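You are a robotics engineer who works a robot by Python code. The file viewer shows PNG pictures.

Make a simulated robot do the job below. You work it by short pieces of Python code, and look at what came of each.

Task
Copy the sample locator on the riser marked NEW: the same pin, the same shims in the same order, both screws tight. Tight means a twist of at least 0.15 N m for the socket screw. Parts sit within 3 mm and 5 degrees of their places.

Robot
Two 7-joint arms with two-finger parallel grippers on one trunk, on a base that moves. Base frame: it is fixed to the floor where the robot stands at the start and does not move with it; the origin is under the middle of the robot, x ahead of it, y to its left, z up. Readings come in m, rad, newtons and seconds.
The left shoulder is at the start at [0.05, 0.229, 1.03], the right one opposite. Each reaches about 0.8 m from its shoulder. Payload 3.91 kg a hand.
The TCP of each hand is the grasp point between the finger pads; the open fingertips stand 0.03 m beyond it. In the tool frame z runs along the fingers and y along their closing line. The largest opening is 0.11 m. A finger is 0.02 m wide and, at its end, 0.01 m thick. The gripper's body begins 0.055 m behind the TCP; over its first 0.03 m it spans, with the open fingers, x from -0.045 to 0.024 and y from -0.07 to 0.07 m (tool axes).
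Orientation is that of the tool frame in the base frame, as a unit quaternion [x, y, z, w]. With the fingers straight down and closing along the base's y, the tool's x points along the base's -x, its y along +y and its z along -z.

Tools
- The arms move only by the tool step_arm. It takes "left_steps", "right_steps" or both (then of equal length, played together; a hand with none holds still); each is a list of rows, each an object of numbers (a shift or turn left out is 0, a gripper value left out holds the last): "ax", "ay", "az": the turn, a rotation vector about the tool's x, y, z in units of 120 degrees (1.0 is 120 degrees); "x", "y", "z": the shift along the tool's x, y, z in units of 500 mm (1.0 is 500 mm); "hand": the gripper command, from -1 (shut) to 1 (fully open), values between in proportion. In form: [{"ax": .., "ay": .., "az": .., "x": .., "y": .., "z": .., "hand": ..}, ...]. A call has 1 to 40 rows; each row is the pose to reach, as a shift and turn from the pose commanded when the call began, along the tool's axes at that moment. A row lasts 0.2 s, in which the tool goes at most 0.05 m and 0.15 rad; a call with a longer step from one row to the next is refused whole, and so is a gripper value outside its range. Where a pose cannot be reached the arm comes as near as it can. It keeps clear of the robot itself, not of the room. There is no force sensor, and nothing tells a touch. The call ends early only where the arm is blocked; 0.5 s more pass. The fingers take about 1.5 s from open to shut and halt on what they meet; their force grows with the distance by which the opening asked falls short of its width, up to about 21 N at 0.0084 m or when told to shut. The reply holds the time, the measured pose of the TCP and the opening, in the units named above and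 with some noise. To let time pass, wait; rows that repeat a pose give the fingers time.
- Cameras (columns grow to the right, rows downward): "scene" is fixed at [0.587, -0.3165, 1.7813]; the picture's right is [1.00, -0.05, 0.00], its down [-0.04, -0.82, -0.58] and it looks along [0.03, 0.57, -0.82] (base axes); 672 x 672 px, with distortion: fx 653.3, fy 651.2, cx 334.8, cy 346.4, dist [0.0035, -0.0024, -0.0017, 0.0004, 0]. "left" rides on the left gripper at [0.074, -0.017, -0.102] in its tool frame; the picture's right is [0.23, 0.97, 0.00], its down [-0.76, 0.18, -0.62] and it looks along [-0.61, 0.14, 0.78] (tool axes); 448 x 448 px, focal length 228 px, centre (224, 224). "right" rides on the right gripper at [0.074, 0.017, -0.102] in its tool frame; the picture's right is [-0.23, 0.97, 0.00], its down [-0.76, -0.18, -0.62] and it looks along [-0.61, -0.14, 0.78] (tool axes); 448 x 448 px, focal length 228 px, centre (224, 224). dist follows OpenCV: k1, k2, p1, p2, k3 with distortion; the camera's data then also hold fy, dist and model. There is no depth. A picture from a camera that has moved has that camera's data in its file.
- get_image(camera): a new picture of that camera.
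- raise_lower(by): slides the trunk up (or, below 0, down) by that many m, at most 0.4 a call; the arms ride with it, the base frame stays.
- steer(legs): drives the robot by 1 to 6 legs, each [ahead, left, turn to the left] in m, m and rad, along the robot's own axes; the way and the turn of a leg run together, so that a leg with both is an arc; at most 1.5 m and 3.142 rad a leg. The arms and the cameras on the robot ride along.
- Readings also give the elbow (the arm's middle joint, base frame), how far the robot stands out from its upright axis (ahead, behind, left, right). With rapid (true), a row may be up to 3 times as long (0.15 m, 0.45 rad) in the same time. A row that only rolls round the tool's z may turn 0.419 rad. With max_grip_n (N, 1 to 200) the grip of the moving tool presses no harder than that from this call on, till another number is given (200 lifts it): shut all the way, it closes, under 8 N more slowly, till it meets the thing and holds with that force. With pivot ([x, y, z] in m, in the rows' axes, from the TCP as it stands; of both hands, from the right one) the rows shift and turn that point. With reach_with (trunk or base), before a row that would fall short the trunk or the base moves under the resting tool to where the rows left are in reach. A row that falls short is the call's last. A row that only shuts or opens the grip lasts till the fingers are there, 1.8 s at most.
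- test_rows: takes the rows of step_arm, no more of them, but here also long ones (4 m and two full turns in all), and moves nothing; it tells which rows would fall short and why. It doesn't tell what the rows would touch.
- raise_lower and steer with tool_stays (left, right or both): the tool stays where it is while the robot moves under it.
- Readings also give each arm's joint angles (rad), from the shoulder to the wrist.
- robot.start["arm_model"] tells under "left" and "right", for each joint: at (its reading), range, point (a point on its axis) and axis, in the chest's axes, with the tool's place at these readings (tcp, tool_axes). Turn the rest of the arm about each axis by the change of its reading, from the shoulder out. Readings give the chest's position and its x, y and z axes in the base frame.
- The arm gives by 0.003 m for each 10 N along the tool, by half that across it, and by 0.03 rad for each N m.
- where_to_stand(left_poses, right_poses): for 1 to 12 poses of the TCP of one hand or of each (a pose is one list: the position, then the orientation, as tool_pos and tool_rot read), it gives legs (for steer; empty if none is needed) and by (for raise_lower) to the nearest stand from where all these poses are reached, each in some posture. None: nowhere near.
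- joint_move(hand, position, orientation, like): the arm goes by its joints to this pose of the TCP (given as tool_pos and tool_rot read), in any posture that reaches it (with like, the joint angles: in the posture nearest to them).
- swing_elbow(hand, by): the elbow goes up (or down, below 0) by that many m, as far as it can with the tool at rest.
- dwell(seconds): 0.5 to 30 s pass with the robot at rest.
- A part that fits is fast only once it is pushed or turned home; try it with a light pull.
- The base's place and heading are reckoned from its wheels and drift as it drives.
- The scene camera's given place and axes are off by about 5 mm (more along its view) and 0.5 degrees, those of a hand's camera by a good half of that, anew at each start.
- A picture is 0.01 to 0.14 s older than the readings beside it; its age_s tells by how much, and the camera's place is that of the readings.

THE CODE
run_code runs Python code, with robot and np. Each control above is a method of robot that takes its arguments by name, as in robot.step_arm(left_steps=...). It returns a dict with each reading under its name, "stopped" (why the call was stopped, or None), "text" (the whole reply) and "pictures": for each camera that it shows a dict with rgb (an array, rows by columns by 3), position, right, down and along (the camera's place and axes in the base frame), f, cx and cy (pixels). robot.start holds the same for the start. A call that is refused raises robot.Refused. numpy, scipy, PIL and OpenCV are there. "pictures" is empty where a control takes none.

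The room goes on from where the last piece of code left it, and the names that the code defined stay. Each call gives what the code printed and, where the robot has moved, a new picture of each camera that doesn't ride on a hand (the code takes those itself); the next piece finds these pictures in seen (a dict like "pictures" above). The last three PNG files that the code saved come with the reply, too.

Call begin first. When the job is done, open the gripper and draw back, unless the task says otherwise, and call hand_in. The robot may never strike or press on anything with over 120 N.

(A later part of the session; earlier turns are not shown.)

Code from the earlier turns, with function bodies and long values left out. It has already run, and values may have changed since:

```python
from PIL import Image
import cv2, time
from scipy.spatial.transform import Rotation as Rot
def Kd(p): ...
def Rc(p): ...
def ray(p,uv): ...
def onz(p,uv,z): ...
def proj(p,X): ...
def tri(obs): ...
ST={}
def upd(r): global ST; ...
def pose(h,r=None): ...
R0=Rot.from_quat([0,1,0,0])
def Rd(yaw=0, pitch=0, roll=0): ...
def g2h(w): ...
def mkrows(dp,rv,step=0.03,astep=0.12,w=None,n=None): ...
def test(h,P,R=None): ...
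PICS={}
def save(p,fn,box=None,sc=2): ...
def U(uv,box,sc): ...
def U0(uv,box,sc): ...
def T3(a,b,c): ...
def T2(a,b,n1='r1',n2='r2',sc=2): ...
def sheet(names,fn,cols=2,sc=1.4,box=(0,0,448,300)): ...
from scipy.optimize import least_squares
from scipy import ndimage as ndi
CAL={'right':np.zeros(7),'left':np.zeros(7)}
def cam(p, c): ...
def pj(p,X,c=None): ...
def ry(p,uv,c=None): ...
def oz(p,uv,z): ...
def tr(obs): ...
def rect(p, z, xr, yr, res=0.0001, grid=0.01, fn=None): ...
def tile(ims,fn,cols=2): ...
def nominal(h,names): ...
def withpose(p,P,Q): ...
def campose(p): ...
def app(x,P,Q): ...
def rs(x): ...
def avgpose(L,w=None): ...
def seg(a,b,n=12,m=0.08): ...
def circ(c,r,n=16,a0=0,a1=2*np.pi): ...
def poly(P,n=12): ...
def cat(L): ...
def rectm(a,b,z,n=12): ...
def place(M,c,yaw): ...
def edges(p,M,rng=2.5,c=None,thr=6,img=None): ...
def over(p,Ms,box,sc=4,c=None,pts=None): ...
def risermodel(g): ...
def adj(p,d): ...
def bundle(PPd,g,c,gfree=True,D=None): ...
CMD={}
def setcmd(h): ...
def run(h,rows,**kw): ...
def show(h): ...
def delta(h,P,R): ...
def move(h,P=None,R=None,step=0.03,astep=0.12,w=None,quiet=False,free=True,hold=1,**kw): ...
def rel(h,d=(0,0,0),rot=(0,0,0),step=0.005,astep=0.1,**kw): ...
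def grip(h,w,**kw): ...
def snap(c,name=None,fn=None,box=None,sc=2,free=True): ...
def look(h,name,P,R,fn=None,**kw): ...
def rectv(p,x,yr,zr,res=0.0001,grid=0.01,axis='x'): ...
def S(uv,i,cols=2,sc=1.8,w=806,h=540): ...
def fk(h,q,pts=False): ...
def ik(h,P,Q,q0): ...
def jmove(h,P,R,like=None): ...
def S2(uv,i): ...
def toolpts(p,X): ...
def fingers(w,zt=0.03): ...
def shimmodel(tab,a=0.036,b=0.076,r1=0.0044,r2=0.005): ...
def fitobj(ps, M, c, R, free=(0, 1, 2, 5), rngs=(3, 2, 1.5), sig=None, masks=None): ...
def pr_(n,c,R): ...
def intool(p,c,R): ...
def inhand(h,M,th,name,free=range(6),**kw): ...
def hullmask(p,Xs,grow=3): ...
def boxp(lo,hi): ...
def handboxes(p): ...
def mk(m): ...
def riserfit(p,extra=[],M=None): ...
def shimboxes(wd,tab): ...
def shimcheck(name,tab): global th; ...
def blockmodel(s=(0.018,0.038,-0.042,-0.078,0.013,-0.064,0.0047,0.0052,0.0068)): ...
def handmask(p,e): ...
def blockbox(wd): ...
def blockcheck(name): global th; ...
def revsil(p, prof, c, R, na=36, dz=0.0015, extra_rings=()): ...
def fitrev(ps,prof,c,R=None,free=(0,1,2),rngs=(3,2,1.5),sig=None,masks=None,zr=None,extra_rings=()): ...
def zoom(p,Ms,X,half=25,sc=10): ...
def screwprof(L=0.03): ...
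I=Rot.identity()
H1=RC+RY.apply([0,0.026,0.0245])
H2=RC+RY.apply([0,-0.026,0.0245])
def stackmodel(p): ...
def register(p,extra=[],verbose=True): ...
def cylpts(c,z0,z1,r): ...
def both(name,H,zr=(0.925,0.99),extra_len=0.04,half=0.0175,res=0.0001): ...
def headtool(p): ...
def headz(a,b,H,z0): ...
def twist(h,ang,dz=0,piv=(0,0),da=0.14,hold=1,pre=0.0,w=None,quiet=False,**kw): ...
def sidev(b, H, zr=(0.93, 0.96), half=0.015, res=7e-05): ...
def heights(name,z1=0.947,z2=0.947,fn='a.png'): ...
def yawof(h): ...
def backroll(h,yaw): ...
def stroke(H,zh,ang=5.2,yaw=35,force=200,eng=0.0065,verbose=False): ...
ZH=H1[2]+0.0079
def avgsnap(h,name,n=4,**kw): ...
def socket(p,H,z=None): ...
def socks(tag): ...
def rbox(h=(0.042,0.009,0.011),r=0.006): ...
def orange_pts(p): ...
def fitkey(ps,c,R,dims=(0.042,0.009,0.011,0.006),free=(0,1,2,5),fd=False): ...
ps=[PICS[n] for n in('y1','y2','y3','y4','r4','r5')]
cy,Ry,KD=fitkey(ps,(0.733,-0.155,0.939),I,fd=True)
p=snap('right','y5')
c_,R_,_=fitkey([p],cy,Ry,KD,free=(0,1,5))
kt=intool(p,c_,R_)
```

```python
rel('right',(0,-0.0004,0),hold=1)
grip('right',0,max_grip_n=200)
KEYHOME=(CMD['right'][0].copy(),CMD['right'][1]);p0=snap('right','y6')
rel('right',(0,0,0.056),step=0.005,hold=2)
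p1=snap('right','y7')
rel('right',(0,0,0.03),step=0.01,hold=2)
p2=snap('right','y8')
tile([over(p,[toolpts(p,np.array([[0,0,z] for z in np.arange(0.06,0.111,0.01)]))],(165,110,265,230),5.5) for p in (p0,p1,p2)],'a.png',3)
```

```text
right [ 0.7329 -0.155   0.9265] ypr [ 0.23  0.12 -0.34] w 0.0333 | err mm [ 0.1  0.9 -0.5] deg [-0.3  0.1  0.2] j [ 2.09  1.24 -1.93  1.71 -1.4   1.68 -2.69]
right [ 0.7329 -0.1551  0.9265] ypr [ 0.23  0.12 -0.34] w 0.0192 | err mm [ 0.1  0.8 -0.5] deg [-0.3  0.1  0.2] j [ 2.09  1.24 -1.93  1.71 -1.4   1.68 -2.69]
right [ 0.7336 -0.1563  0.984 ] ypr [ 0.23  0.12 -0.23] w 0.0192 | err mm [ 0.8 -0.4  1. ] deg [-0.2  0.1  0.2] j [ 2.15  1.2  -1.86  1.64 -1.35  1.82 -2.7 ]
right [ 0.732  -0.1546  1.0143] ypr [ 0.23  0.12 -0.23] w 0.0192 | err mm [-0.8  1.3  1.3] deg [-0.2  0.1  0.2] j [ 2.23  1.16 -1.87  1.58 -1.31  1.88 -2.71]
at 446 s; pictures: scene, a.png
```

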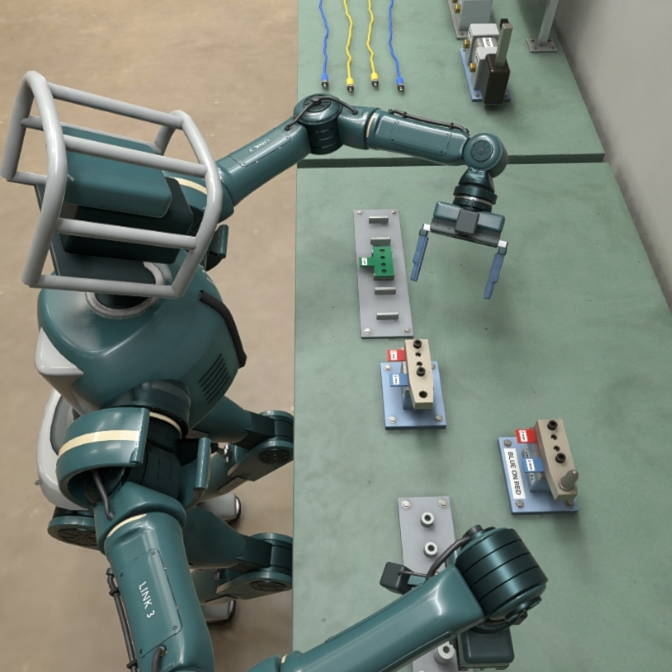

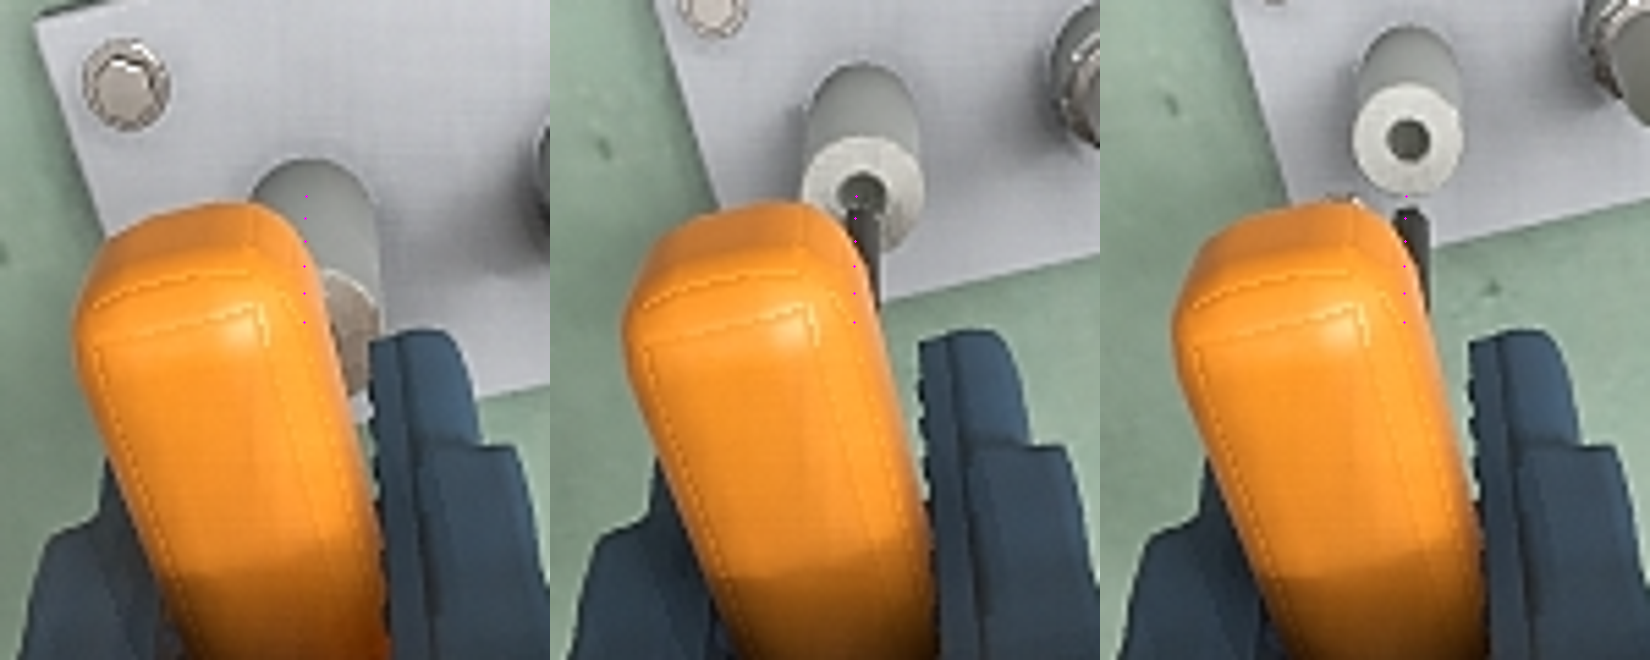

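```python
move('right',[0.74,0.0,1.08],Rd(0,0))
move('right',[0.76,0.28,1.08],Rd(0,0))
print(test('right',[0.785,0.36,1.06],Rd(0,0)))
move('right',[0.785,0.36,1.06],Rd(0,0),step=0.015)
def shaft(b,c,zr,show_=False):
    # centre offset and width of the dark shaft on the upright plane through c facing camera b
    o=cam(b,CAL[b['cam']])[0];v=(c-o)*[1,1,0];v/=np.linalg.norm(v);u=np.array([v[1],-v[0],0])
    ss=np.arange(-0.012,0.012,0.0001);zs=np.arange(zr[0],zr[1],0.0005);Sg,Z=np.meshgrid(ss,zs)
    P=c*[1,1,0]+Sg.reshape(-1,1)*u+Z.reshape(-1,1)*[0,0,1];uv=(pj(b,P)-.5).astype(np.float32).reshape(*Z.shape,2)
    im=cv2.remap(b['rgb'].astype(np.float32).mean(2),uv[...,0],uv[...,1],cv2.INTER_CUBIC);L=[]
    for row,z in zip(im,zs):
        k=np.argmin(ndi.uniform_filter1d(row,50));lo=np.median(row[max(k-15,0):k+15]);l=r=k
        bl=row[max(k-70,0):max(k-55,1)].mean();br=row[min(k+55,239):k+70].mean()
        while l>0 and row[l]<(lo+bl)/2: l-=1
        while r<239 and row[r]<(lo+br)/2: r+=1
        L.append((z,(ss[l]+ss[r])/2,ss[r]-ss[l]))
    L=np.array(L);k=np.polyfit(L[:,0]-zr[0],L[:,1],1);return k[1],k[0],np.median(L[:,2]),L[:,2].mean(),u,v
KV=[]
for yw in (0,-10,-20,-30,-40,-50,-60,-90,-110,-155,-200):
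    if yw: twist('right',np.radians(yawof('right')%360-yw%360)%(2*np.pi),da=0.3,hold=3,quiet=True)
    b=avgsnap('left','kv%d'%-yw,2);P=avgpose([CMD['right'],pose('right')])[0]
    s0,sl,wm,wa,u,v=shaft(b,P,(P[2]-0.095,P[2]-0.07));KV.append((yw,s0,sl,wa,P,u,v))
    print(yw,'off %.2f slope %.2f deg width %.2f %.2f'%(s0*1000,np.degrees(sl),wm*1000,wa*1000),'view az %.1f'%np.degrees(np.arctan2(v[1],v[0])),P)
tile([sidev(PICS['kv%d'%k],P,(0.95,1.0),0.012,0.0001) for k in (0,10,20,30,40,50,60)],'a.png',7)
```

```text
right [0.7408 0.0007 1.0796] ypr [ 0.11  0.23 -0.11] w 0.0192 | err mm [ 0.8  0.7 -0.4] deg [-0.1  0.2  0.1] j [ 2.27  0.8  -1.79  1.57 -1.08  1.87 -2.35]
right [0.7618 0.2804 1.0817] ypr [ 0.11  0.23 -0.11] w 0.0192 | err mm [1.8 0.4 1.7] deg [-0.1  0.2  0.1] j [ 2.19  0.02 -1.72  1.07 -0.96  1.76 -2.08]
every row is in reach
right [0.7849 0.361  1.0578] ypr [ 0.11  0.23 -0.11] w 0.0192 | err mm [-0.1  1.  -2.2] deg [-0.1  0.2  0.1] j [ 2.1  -0.32 -1.74  0.59 -1.01  1.8  -2.2 ]
0 off 0.01 slope -0.03 deg width 6.20 6.21 view az -105.7 [0.7849 0.3606 1.0586]
-10 off 0.50 slope -0.09 deg width 5.90 5.90 view az -105.5 [0.7853 0.3603 1.0593]
-20 off -1.27 slope 0.49 deg width 5.90 5.92 view az -105.6 [0.785  0.3599 1.0591]
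-30 off -1.07 slope 0.46 deg width 6.40 6.34 view az -105.6 [0.7853 0.3608 1.0595]
-40 off -1.02 slope 0.48 deg width 6.50 6.51 view az -105.6 [0.7852 0.3607 1.0595]
-50 off -0.76 slope 0.47 deg width 6.50 6.45 view az -105.6 [0.7851 0.3609 1.0597]
-60 off -0.69 slope 0.38 deg width 6.20 6.20 view az -105.6 [0.7852 0.3609 1.0595]
-90 off -0.47 slope 0.26 deg width 6.30 6.33 view az -105.6 [0.7852 0.3607 1.0597]
-110 off -0.21 slope 0.14 deg width 6.40 6.42 view az -105.6 [0.7854 0.3607 1.0594]
-155 off 0.54 slope -0.10 deg width 6.45 6.44 view az -105.7 [0.7852 0.3607 1.0596]
-200 off 0.42 slope -0.19 deg width 5.80 5.84 view az -105.6 [0.7849 0.3601 1.0598]
at 462 s; pictures: scene, a.png
```

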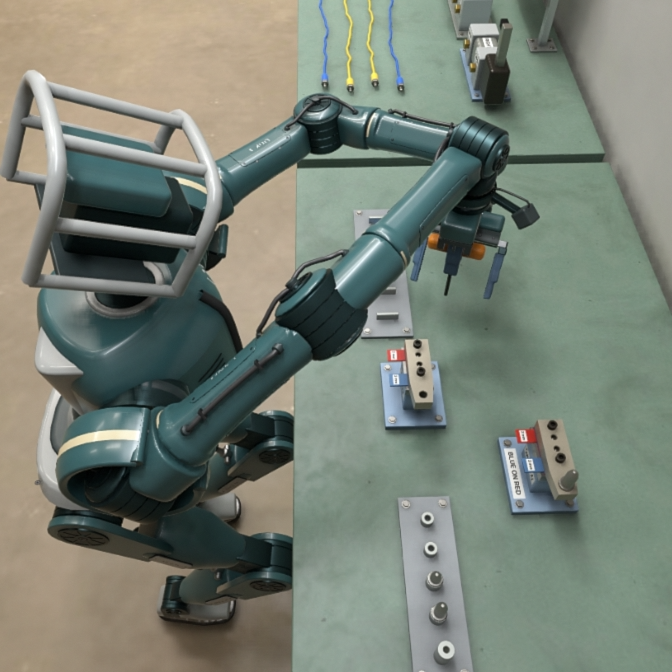

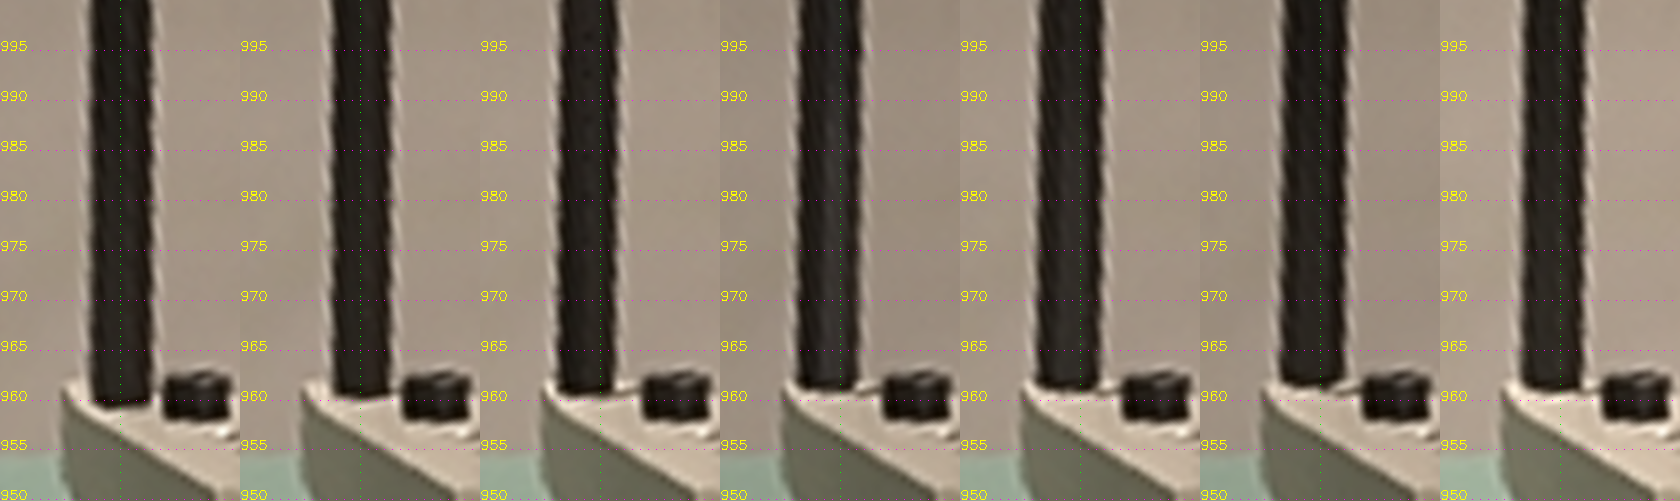

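```python
move('right',[0.76,0.30,1.07],step=0.015)
backroll('right',-30)
move('right',[H1[0],H1[1],1.06],Rd(-30,0),step=0.015)
move('right',[H1[0],H1[1],1.0455],Rd(-30,0),step=0.005,hold=3,free=False)
def keyhull(p): return [toolpts(p,boxp((-.042,-.01,-.023),(.042,.01,0))),toolpts(p,boxp((-.004,-.004,0),(.004,.004,.1)))]
def keycheck(name,H):
    p=avgsnap('right',name,2,free=False);q=avgsnap('left',name+'l',2);ex=[cylpts(h_,0,0.008,0.007) for h_ in (H1,H2)]+keyhull(p)
    a=register(p,ex);b=register(q,ex+handboxes(p),False);PICS[name]=a;PICS[name+'l']=b
    tip=toolpts(a,[0,0,.099]);z0=max(tip[2]+0.004,0.951)
    s0,sl,wm,wa,u,v=shaft(b,H,(z0,z0+0.03));print('left: off %.2f slope %.2f'%((s0-sl*(z0-ZH))*1000,np.degrees(sl)),'along',u,'| tool axis tip rel',np.round((tip-[H[0],H[1],ZH])*1000,1))
    tile([sidev(b,H,(0.93,0.965),0.012,0.00006),sidev(a,H,(0.93,0.965),0.012,0.00006),zoom(a,[circ([H[0],H[1],ZH],0.0037)],H+[0,0,.008],16,18)],'a.png',3)
    return a,b
a,b=keycheck('z1',H1)
```

```text
right [0.761  0.3002 1.07  ] ypr [160.19   0.05  -0.36] w 0.0192 | err mm [1.  0.2 0. ] deg [ 0.3 -0.2  0.2] j [ 2.34 -0.08 -2.02  1.05 -0.68  1.6   1.3 ]
right [0.7333 0.2779 1.0609] ypr [-30.27   0.06   0.22] w 0.0192 | err mm [1.  0.3 0.9] deg [ 0.2 -0.1 -0.3] j [ 2.1   0.11 -1.57  1.29 -1.08  1.76 -1.38]
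right [0.7325 0.2772 1.0456] ypr [-30.13   0.03   0.11] w 0.0192 | err mm [ 0.2 -0.4  0.1] deg [ 0.1 -0.  -0.1] j [ 2.08  0.12 -1.58  1.33 -1.09  1.73 -1.37]
reg right [ 1.4  0.2 -1. ] [0.13 0.03 0.1 ] tcp [0.7311 0.2774 1.0468] [-30.26  -0.11   0.07]
left: off -0.35 slope 0.47 along [-0.9294  0.3691  0.    ] | tool axis tip rel [-1.  -0.2  5.2]
at 469 s; pictures: scene, a.png
```

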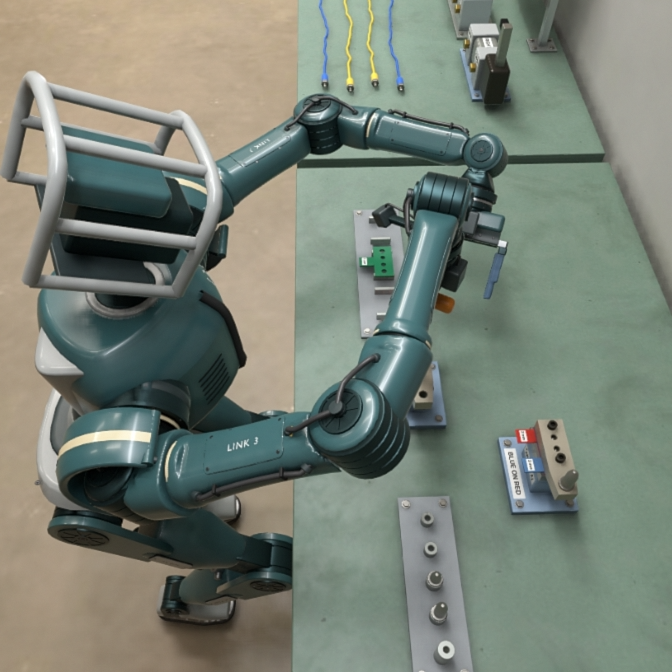

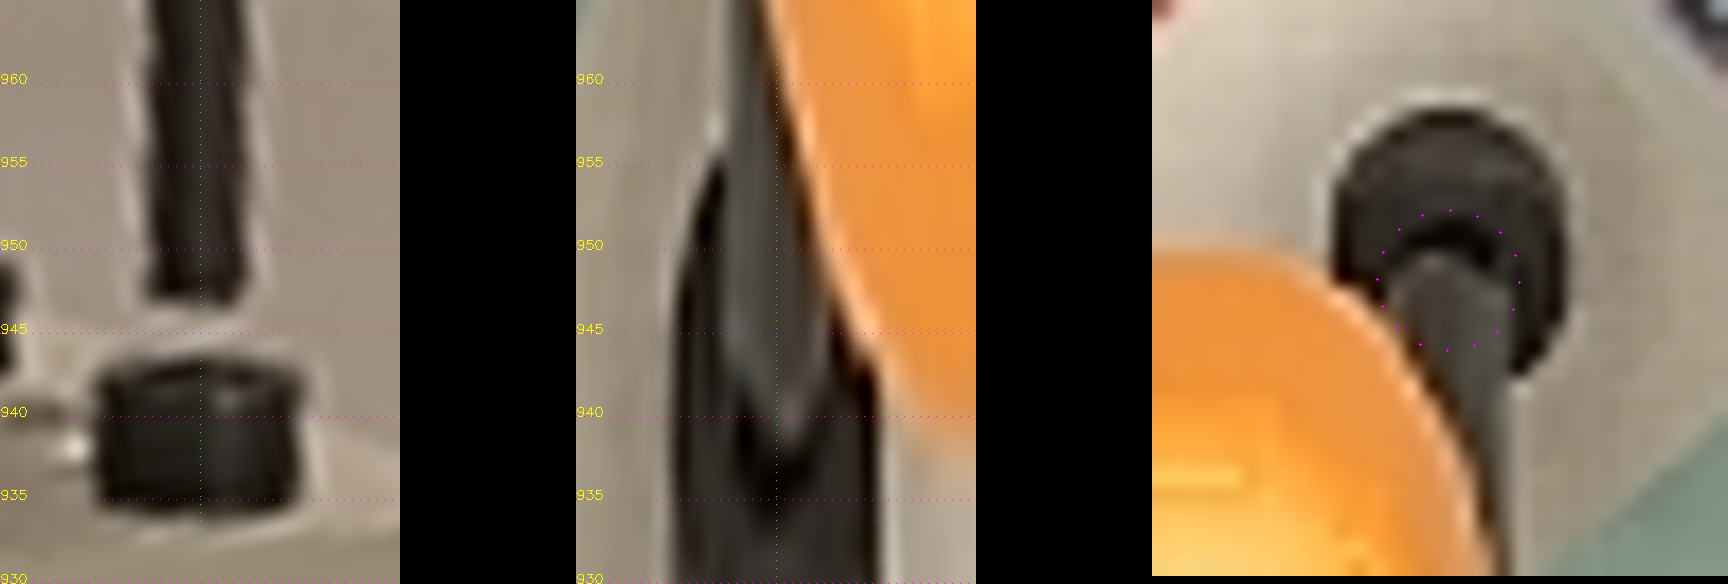

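```python
rel('right',(-0.0001,0,-0.004),step=0.001,hold=2)
a,b=keycheck('z2',H1);Image.open('a.png').save('b.png')
rel('right',(0,0,-0.004),step=0.001,hold=2)
a,b=keycheck('z3',H1)
```

```text
right [0.7325 0.2773 1.0419] ypr [-30.13   0.03   0.11] w 0.0192 | err mm [ 0.3 -0.3  0.4] deg [ 0.1 -0.  -0.1] j [ 2.07  0.12 -1.58  1.34 -1.1   1.72 -1.36]
reg right [ 1.  -0.2 -0.5] [0.12 0.04 0.05] tcp [0.7311 0.2777 1.0422] [-30.23  -0.1    0.06]
left: off -0.17 slope 0.44 along [-0.9296  0.3685  0.    ] | tool axis tip rel [-1.   0.1  0.6]
right [0.732  0.2778 1.0385] ypr [-30.13  -0.11   0.03] w 0.0192 | err mm [-0.2  0.2  1. ] deg [-0.  -0.1 -0.1] j [ 2.06  0.12 -1.59  1.34 -1.1   1.72 -1.36]
reg right [ 1.2 -0.5 -0.3] [ 0.23 -0.03 -0.03] tcp [0.7313 0.2786 1.0394] [-30.21  -0.22  -0.11]
left: off -0.17 slope 0.45 along [-0.9295  0.3688  0.    ] | tool axis tip rel [-0.8  0.6 -2.2]
at 472 s; pictures: scene, b.png, a.png
```

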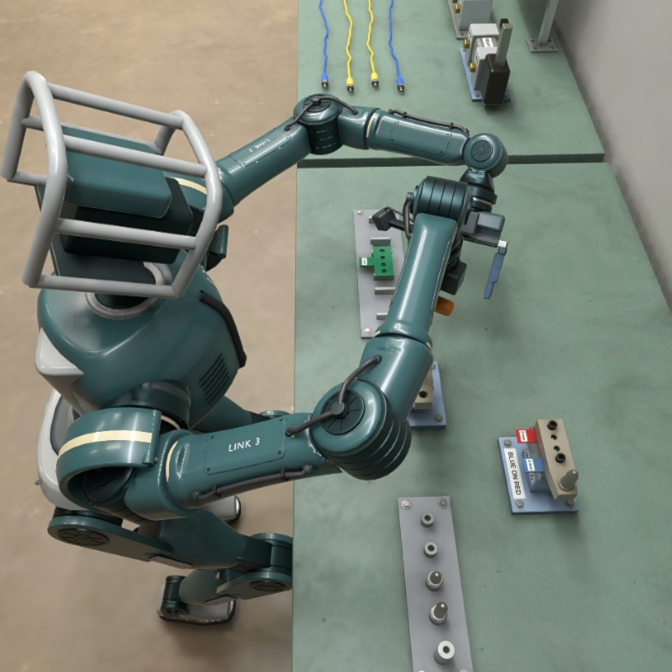

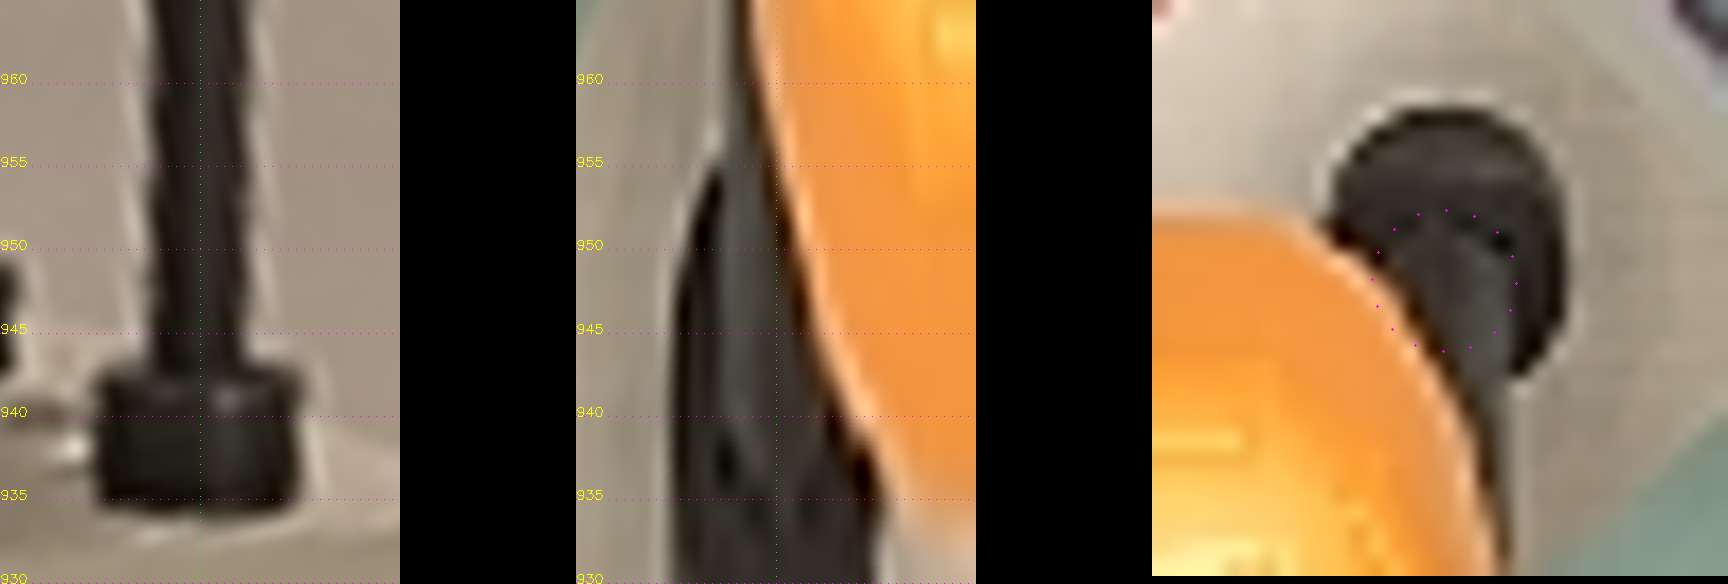

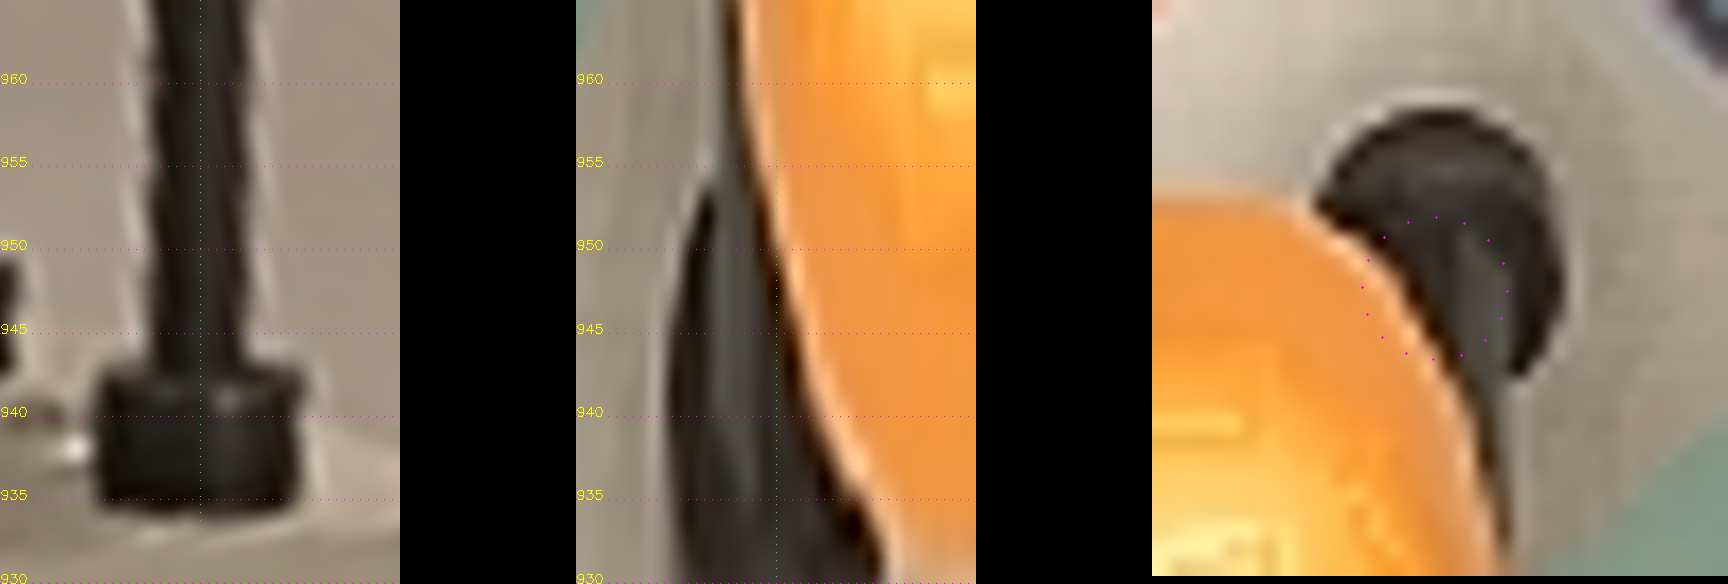

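```python
_op=orange_pts
def orange_pts(p):
    e=_op(p);return e[(e[:,1]<212)&(e[:,0]>150)&(e[:,0]<260)]
def keyinhand(p):
    P,Q=campose(p);c_,R_,_=fitkey([p],P+Q.apply([0,0,-0.012]),Q*R0,KD,free=(0,1,2,5));t,r=intool(p,c_,R_)
    return np.round(t*1000,2),np.round((r*R0.inv()).as_rotvec(degrees=True),2)
for n in('y7','y8','z1','z2','z3'): print(n,keyinhand(PICS[n]))
rel('right',(0,0,-0.002),step=0.001,hold=2)
a,b=keycheck('z4',H1);print(keyinhand(a))
save(b,'b.png',(140,140,280,280),6)
```

```text
rms 0.28
y7 (array([  0.52,   0.5 , -12.72]), array([-0.  ,  0.  ,  0.03]))
rms 0.27
y8 (array([  0.56,   0.39, -12.87]), array([-0.  ,  0.  ,  0.27]))
rms 0.28
z1 (array([  0.82,   0.63, -13.67]), array([-0.  ,  0.  , -0.16]))
rms 0.33
z2 (array([  0.87,   0.48, -13.78]), array([ 0.  , -0.  ,  0.14]))
rms 0.28
z3 (array([  0.8 ,   0.52, -13.61]), array([0.  , 0.  , 0.02]))
right [0.7309 0.2774 1.0375] ypr [-30.27  -0.24   0.42] w 0.0192 | err mm [-1.3 -0.2  2. ] deg [ 0.2 -0.4 -0.3] j [ 2.06  0.13 -1.59  1.35 -1.1   1.71 -1.35]
reg right [ 0.   0.  -0.8] [ 0.2   0.04 -0.02] tcp [0.7308 0.2779 1.0379] [-30.25  -0.33   0.25]
left: off -0.25 slope 0.75 along [-0.9295  0.3687  0.    ] | tool axis tip rel [-0.8  0.4 -3.7]
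rms 0.27
(array([  0.83,   0.48, -13.69]), array([ 0.  , -0.  ,  0.13]))
at 473 s; pictures: scene, a.png, b.png
```

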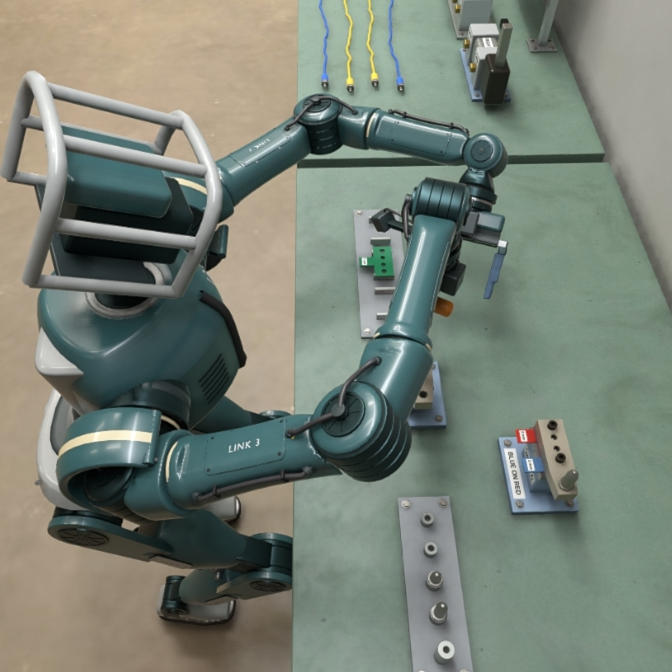

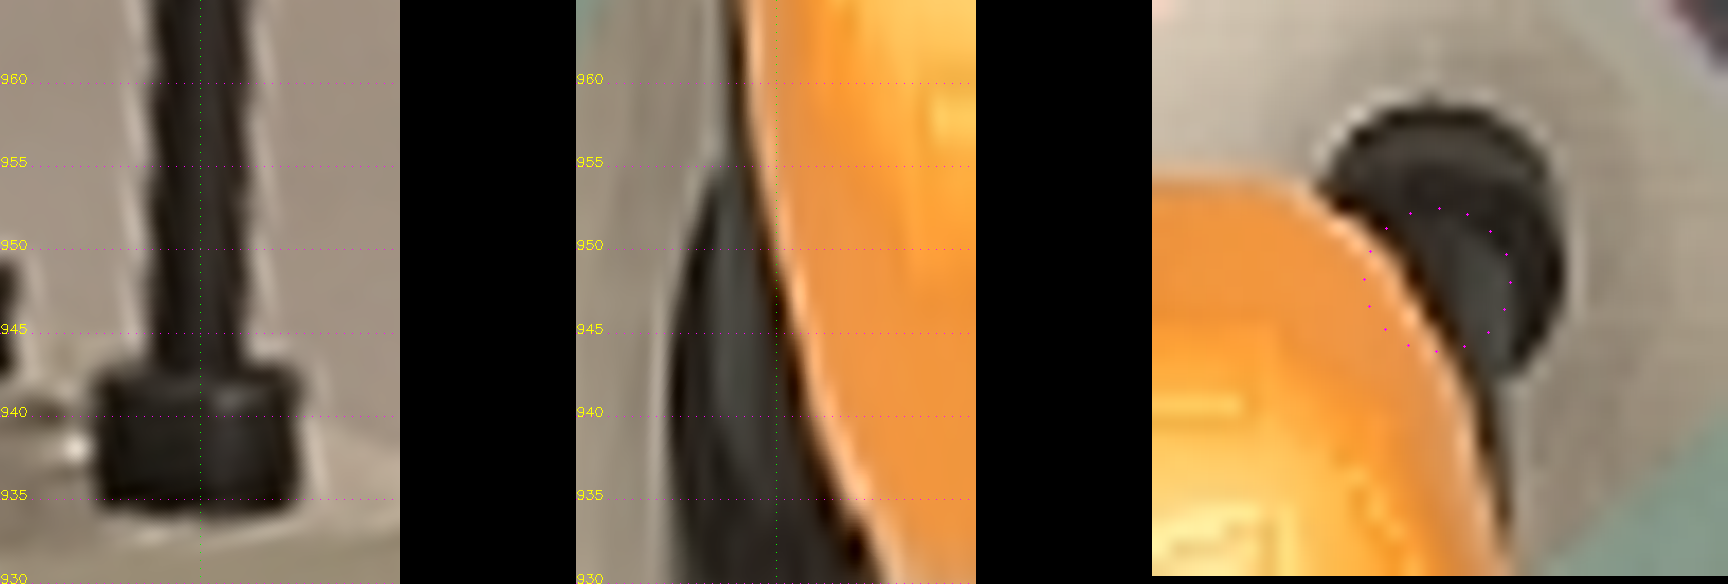

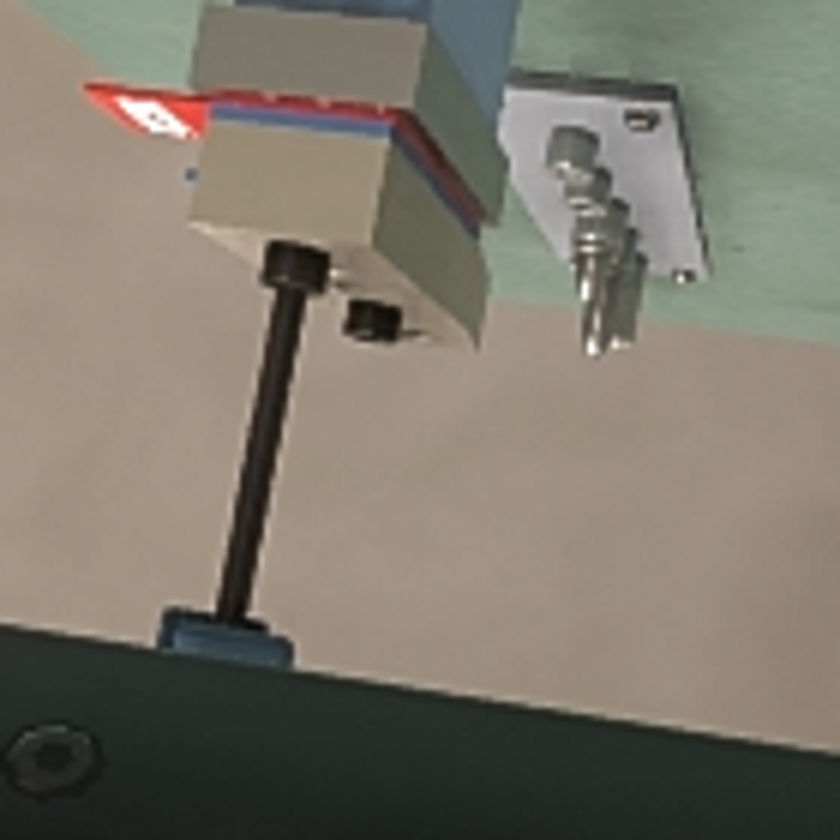

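```python
import io,contextlib
def quiet(f,*a,**k):
    with contextlib.redirect_stdout(io.StringIO()): return f(*a,**k)
def tstate(name):
    p=snap('right',name,free=False);t,r=quiet(keyinhand,p);lag=(CMD['right'][1].inv()*pose('right')[1]).as_rotvec(degrees=True)
    print('yaw cmd %.1f'%yawof('right'),'lag',np.round(lag,2),'w',ST['right_grip_width'],'handle',t,r[2],'dz %.1f'%((pose('right')[0]-CMD['right'][0])[2]*1000),'j7',ST['right_joint angles'][6]);return r[2],lag[2]
for i in range(12):
    twist('right',np.radians(4),da=0.035,hold=1,quiet=True)
    r,lag=tstate('tw%d'%i)
    if abs(r)>2.5 or ST['right_grip_width']>0.0198: break
save(PICS['tw%d'%i],'a.png',(120,40,360,280),4)
```

```text
yaw cmd -34.0 lag [-0.62 -0.05 -0.03] w 0.0192 handle [  0.91   0.62 -13.91] -0.04 dz 2.0 j7 -1.297
yaw cmd -38.0 lag [-0.29 -0.14 -0.19] w 0.0192 handle [  0.87   0.57 -13.75] -0.02 dz 2.0 j7 -1.234
yaw cmd -42.0 lag [-0.08 -0.21 -0.27] w 0.0192 handle [  0.87   0.59 -13.73] -0.07 dz 1.9 j7 -1.171
yaw cmd -46.0 lag [-0.26 -0.02 -0.1 ] w 0.0192 handle [  0.82   0.66 -13.59] -0.28 dz 1.9 j7 -1.1
yaw cmd -50.0 lag [-0.2  -0.16 -0.35] w 0.0192 handle [  0.72   0.46 -13.27] -0.01 dz 1.9 j7 -1.037
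yaw cmd -54.0 lag [-0.1  -0.2  -0.15] w 0.0192 handle [  0.5    0.14 -12.64] 0.26 dz 1.9 j7 -0.965
yaw cmd -58.0 lag [-0.31 -0.09 -0.  ] w 0.0192 handle [ 1.54 -2.02 -6.38] 1.88 dz 1.9 j7 -0.901
yaw cmd -62.0 lag [-0.16 -0.04  0.01] w 0.0192 handle [ 1.12 -2.2  -4.69] 1.48 dz 1.9 j7 -0.833
yaw cmd -66.0 lag [-0.23  0.28 -0.08] w 0.0192 handle [ 1.83 -2.26 -4.17] 1.25 dz 1.9 j7 -0.766
yaw cmd -70.0 lag [-0.12  0.23 -0.36] w 0.0192 handle [ 1.66 -2.29 -3.17] 0.85 dz 1.9 j7 -0.703
yaw cmd -74.0 lag [-0.18  0.14 -0.26] w 0.0192 handle [ 1.56 -2.33 -4.82] 1.38 dz 1.9 j7 -0.637
yaw cmd -78.0 lag [-0.02  0.16 -0.34] w 0.0192 handle [ 2.58 -2.72  0.08] 0.49 dz 1.9 j7 -0.578
at 482 s; pictures: scene, a.png
```

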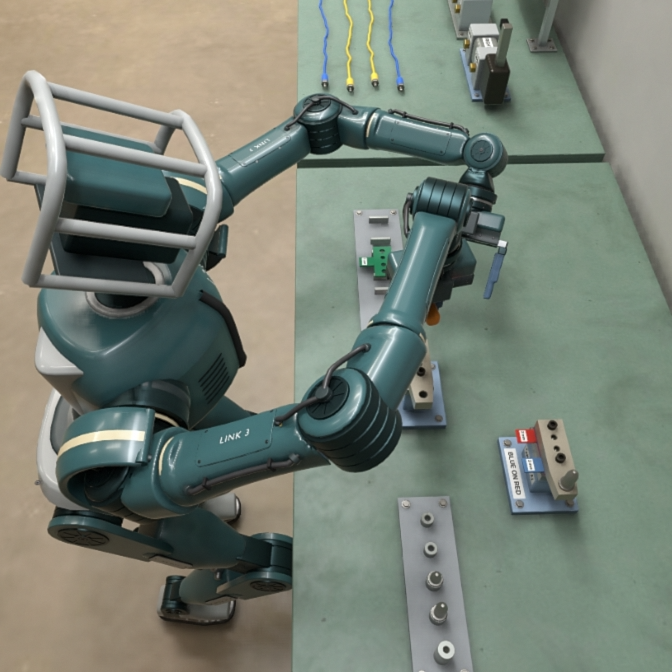

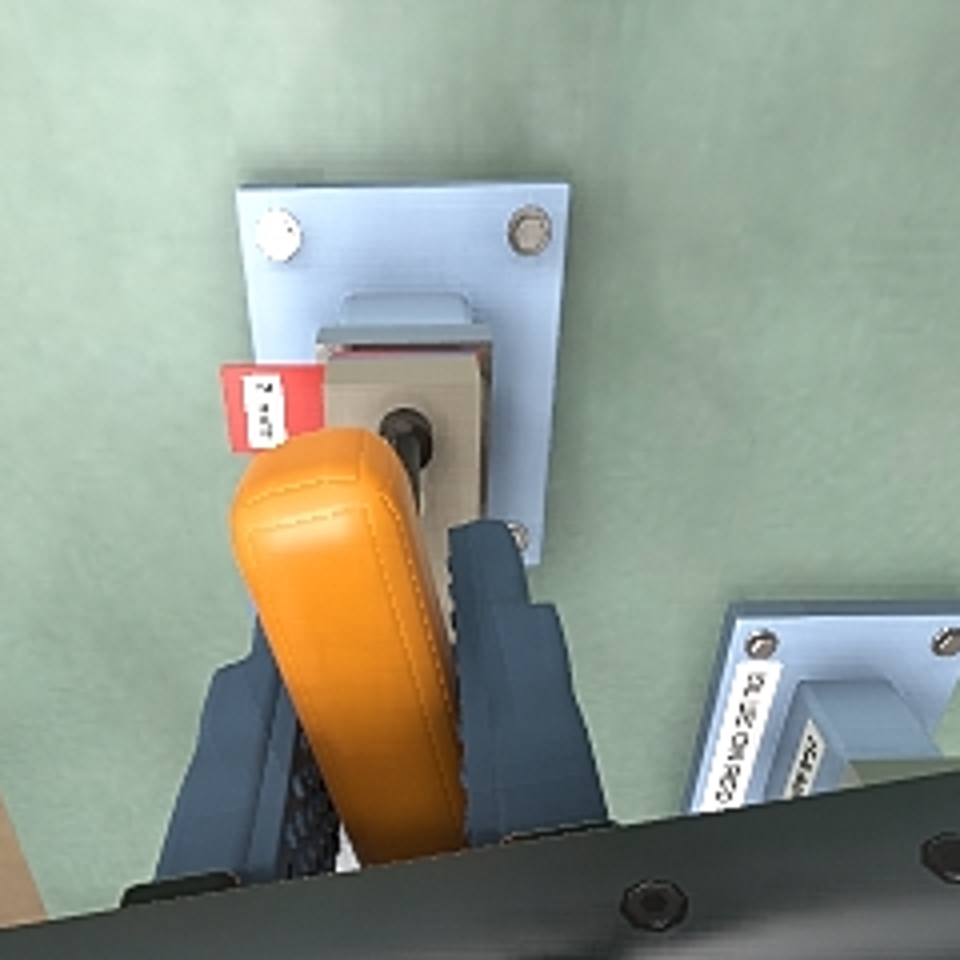

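```python
def orange_pts(p):
    f=p['rgb'].astype(np.float32);s=ndi.gaussian_filter(np.minimum(f[...,1]-f[...,2],f[...,0]-f[...,2]),0.5);m=(s>52)
    lab,n=ndi.label(m);m=ndi.binary_fill_holes(lab==lab[195,205])
    cs=cv2.findContours(m.astype(np.uint8),cv2.RETR_EXTERNAL,cv2.CHAIN_APPROX_NONE)[0][0][:,0]+0.5
    gy,gx=np.gradient(ndi.gaussian_filter(m.astype(float),1.5));i=cs.astype(int);nn=-np.stack([gx[i[:,1],i[:,0]],gy[i[:,1],i[:,0]]],1);nn/=np.linalg.norm(nn,axis=1)[:,None]+1e-9
    t=np.arange(-2.5,3,0.125);G=(cs[:,None]+nn[:,None]*t[None,:,None]-0.5).astype(np.float32);pr=cv2.remap(s,G[...,0],G[...,1],cv2.INTER_CUBIC)
    j=np.argmax(pr[:,:-8]-pr[:,8:],1);e=cs+nn*t[j+4][:,None]
    return e[(e[:,1]<205)]
def keyinhand(p):
    P,Q=campose(p);c_,R_,_=fitkey([p],P+Q.apply([0,0,-0.0125]),Q*R0,KD,free=(0,1,5));t,r=intool(p,c_,R_)
    end=t+r.apply([-0.035,0,0])
    return np.round(np.r_[t[:2],end[1]]*1000,2),np.round((r*R0.inv()).as_rotvec(degrees=True),2)
for n in ['y8','z1','z4']+['tw%d'%i for i in range(12)]: print(n,quiet(keyinhand,PICS[n]))
for i in range(12,27):
    twist('right',np.radians(5),da=0.045,hold=1,quiet=True)
    r,lag=tstate('tw%d'%i)
    if abs(r)>2.0 or ST['right_grip_width']>0.0197: break
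save(PICS['tw%d'%i],'a.png',(120,40,360,280),4)
```

```text
y8 (array([0.34, 1.02, 0.61]), array([ 0.  , -0.  , -0.67]))
z1 (array([ 0.48, -1.26,  0.49]), array([ 0.01, -0.  ,  2.86]))
z4 (array([ 0.47, -1.29,  0.49]), array([ 0.02, -0.01,  2.92]))
tw0 (array([ 0.5 , -1.49,  0.39]), array([ 0.  , -0.03,  3.08]))
tw1 (array([ 0.55, -1.7 ,  0.35]), array([ 0.01, -0.01,  3.35]))
tw2 (array([ 0.6 , -1.61,  0.28]), array([ 0.01, -0.  ,  3.09]))
tw3 (array([ 0.59, -1.56,  0.31]), array([ 0.  , -0.01,  3.07]))
tw4 (array([ 0.56, -1.59,  0.24]), array([ 0.01, -0.01,  2.99]))
tw5 (array([ 0.54, -1.68,  0.31]), array([ 0.01, -0.01,  3.27]))
tw6 (array([ 0.6 , -1.93,  0.31]), array([ 0.  , -0.02,  3.67]))
tw7 (array([ 0.59, -1.83,  0.24]), array([ 0.01, -0.01,  3.39]))
tw8 (array([ 0.53, -1.88,  0.13]), array([-0.02, -0.01,  3.31]))
tw9 (array([ 0.51, -1.87,  0.11]), array([-0.01, -0.01,  3.26]))
tw10 (array([ 0.53, -2.12,  0.17]), array([-0.01, -0.01,  3.75]))
tw11 (array([ 0.5 , -2.06,  0.1 ]), array([-0.01, -0.01,  3.55]))
yaw cmd -83.0 lag [-0.34  0.3  -0.22] w 0.0192 handle [ 0.44 -2.08  0.05] 3.48 dz 1.8 j7 -0.487
at 483 s; pictures: scene, a.png
```

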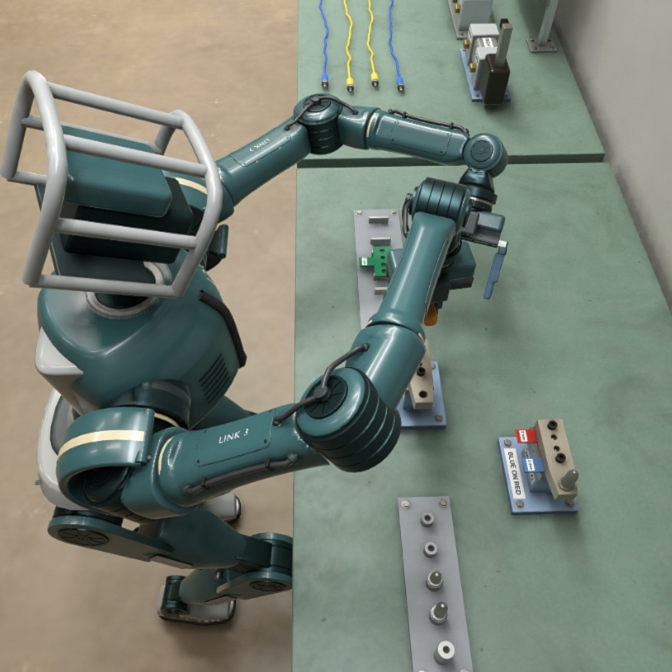

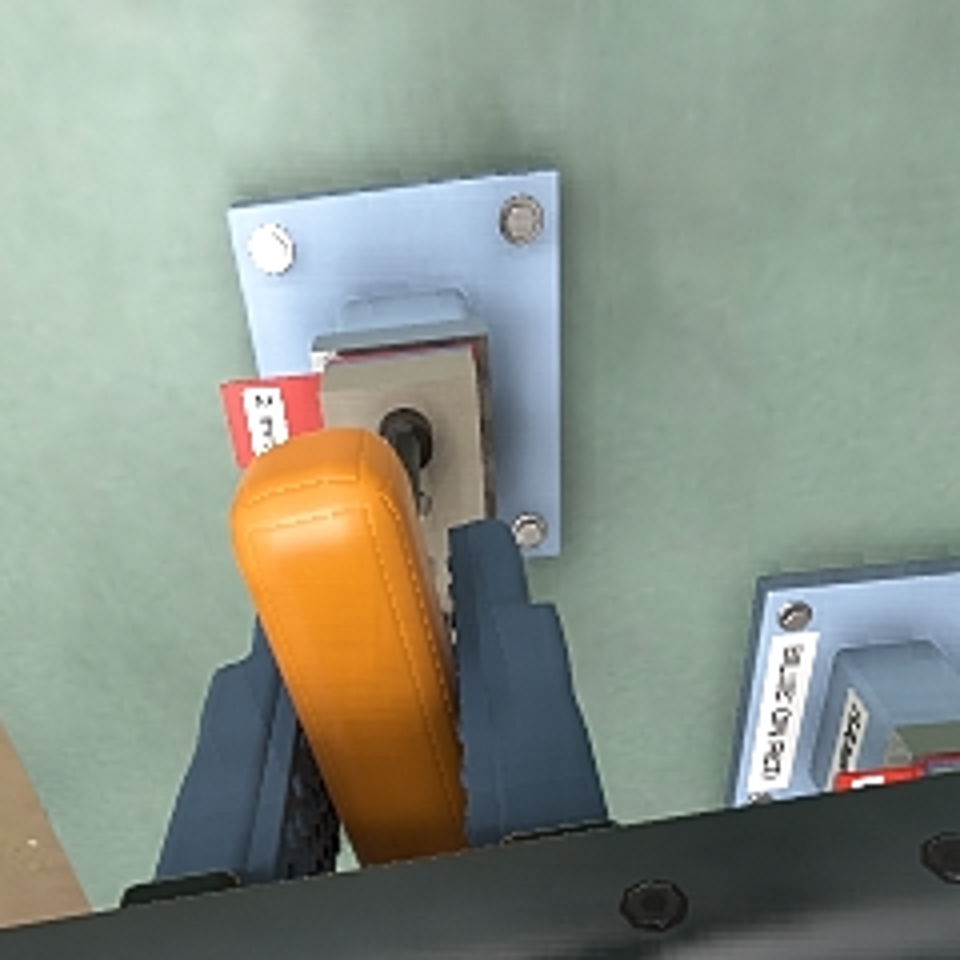

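```python
def tstate(name,ref=0.49):
    p=snap('right',name,free=False);t,r=quiet(keyinhand,p);lag=(CMD['right'][1].inv()*pose('right')[1]).as_rotvec(degrees=True)
    print('yaw cmd %.1f'%yawof('right'),'lag',np.round(lag,2),'w',ST['right_grip_width'],'end yield %.2f x %.2f'%(ref-t[2],t[0]),'dz %.1f'%((pose('right')[0]-CMD['right'][0])[2]*1000),'j7',ST['right_joint angles'][6]);return ref-t[2],lag[2]
for i in range(13,33):
    twist('right',np.radians(5),da=0.045,hold=1,quiet=True)
    r,lag=tstate('tw%d'%i)
    if r>2.0 or ST['right_grip_width']>0.0198: break
save(PICS['tw%d'%i],'a.png',(120,40,360,280),4)
```

```text
yaw cmd -88.0 lag [-0.32 -0.01 -0.43] w 0.0192 end yield 0.44 x 0.45 dz 1.8 j7 -0.407
yaw cmd -93.0 lag [-0.07  0.25 -0.73] w 0.0192 end yield 0.54 x 0.41 dz 1.8 j7 -0.33
yaw cmd -98.0 lag [-0.14  0.33 -0.71] w 0.0192 end yield 0.71 x 0.42 dz 1.8 j7 -0.248
yaw cmd -103.0 lag [-0.14  0.18 -0.57] w 0.0192 end yield 0.70 x 0.40 dz 1.8 j7 -0.162
yaw cmd -108.0 lag [-0.16  0.03 -0.43] w 0.0192 end yield 0.76 x 0.43 dz 1.8 j7 -0.08
yaw cmd -113.0 lag [ 0.03  0.16 -0.67] w 0.0192 end yield 0.85 x 0.56 dz 2.0 j7 -0.003
yaw cmd -118.0 lag [ 0.04  0.16 -0.52] w 0.0192 end yield 0.79 x 0.59 dz 1.9 j7 0.077
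yaw cmd -123.0 lag [ 0.05  0.16 -0.49] w 0.0192 end yield 0.70 x 0.65 dz 1.9 j7 0.159
yaw cmd -128.0 lag [-0.   -0.   -0.62] w 0.0192 end yield 0.83 x 0.58 dz 1.9 j7 0.236
yaw cmd -133.0 lag [ 0.15 -0.06 -0.65] w 0.0192 end yield 0.72 x 0.70 dz 1.9 j7 0.316
yaw cmd -138.0 lag [ 0.02  0.25 -0.67] w 0.0192 end yield 0.86 x 0.64 dz 1.9 j7 0.401
yaw cmd -143.0 lag [-0.07  0.22 -0.56] w 0.0192 end yield 0.94 x 0.47 dz 1.9 j7 0.483
yaw cmd -148.0 lag [ 0.02  0.36 -0.52] w 0.0192 end yield 1.18 x 0.15 dz 1.9 j7 0.565
yaw cmd -153.0 lag [ 0.03 -0.11 -0.66] w 0.0196 end yield 2.41 x -3.18 dz 1.9 j7 0.639
at 493 s; pictures: scene, a.png
```

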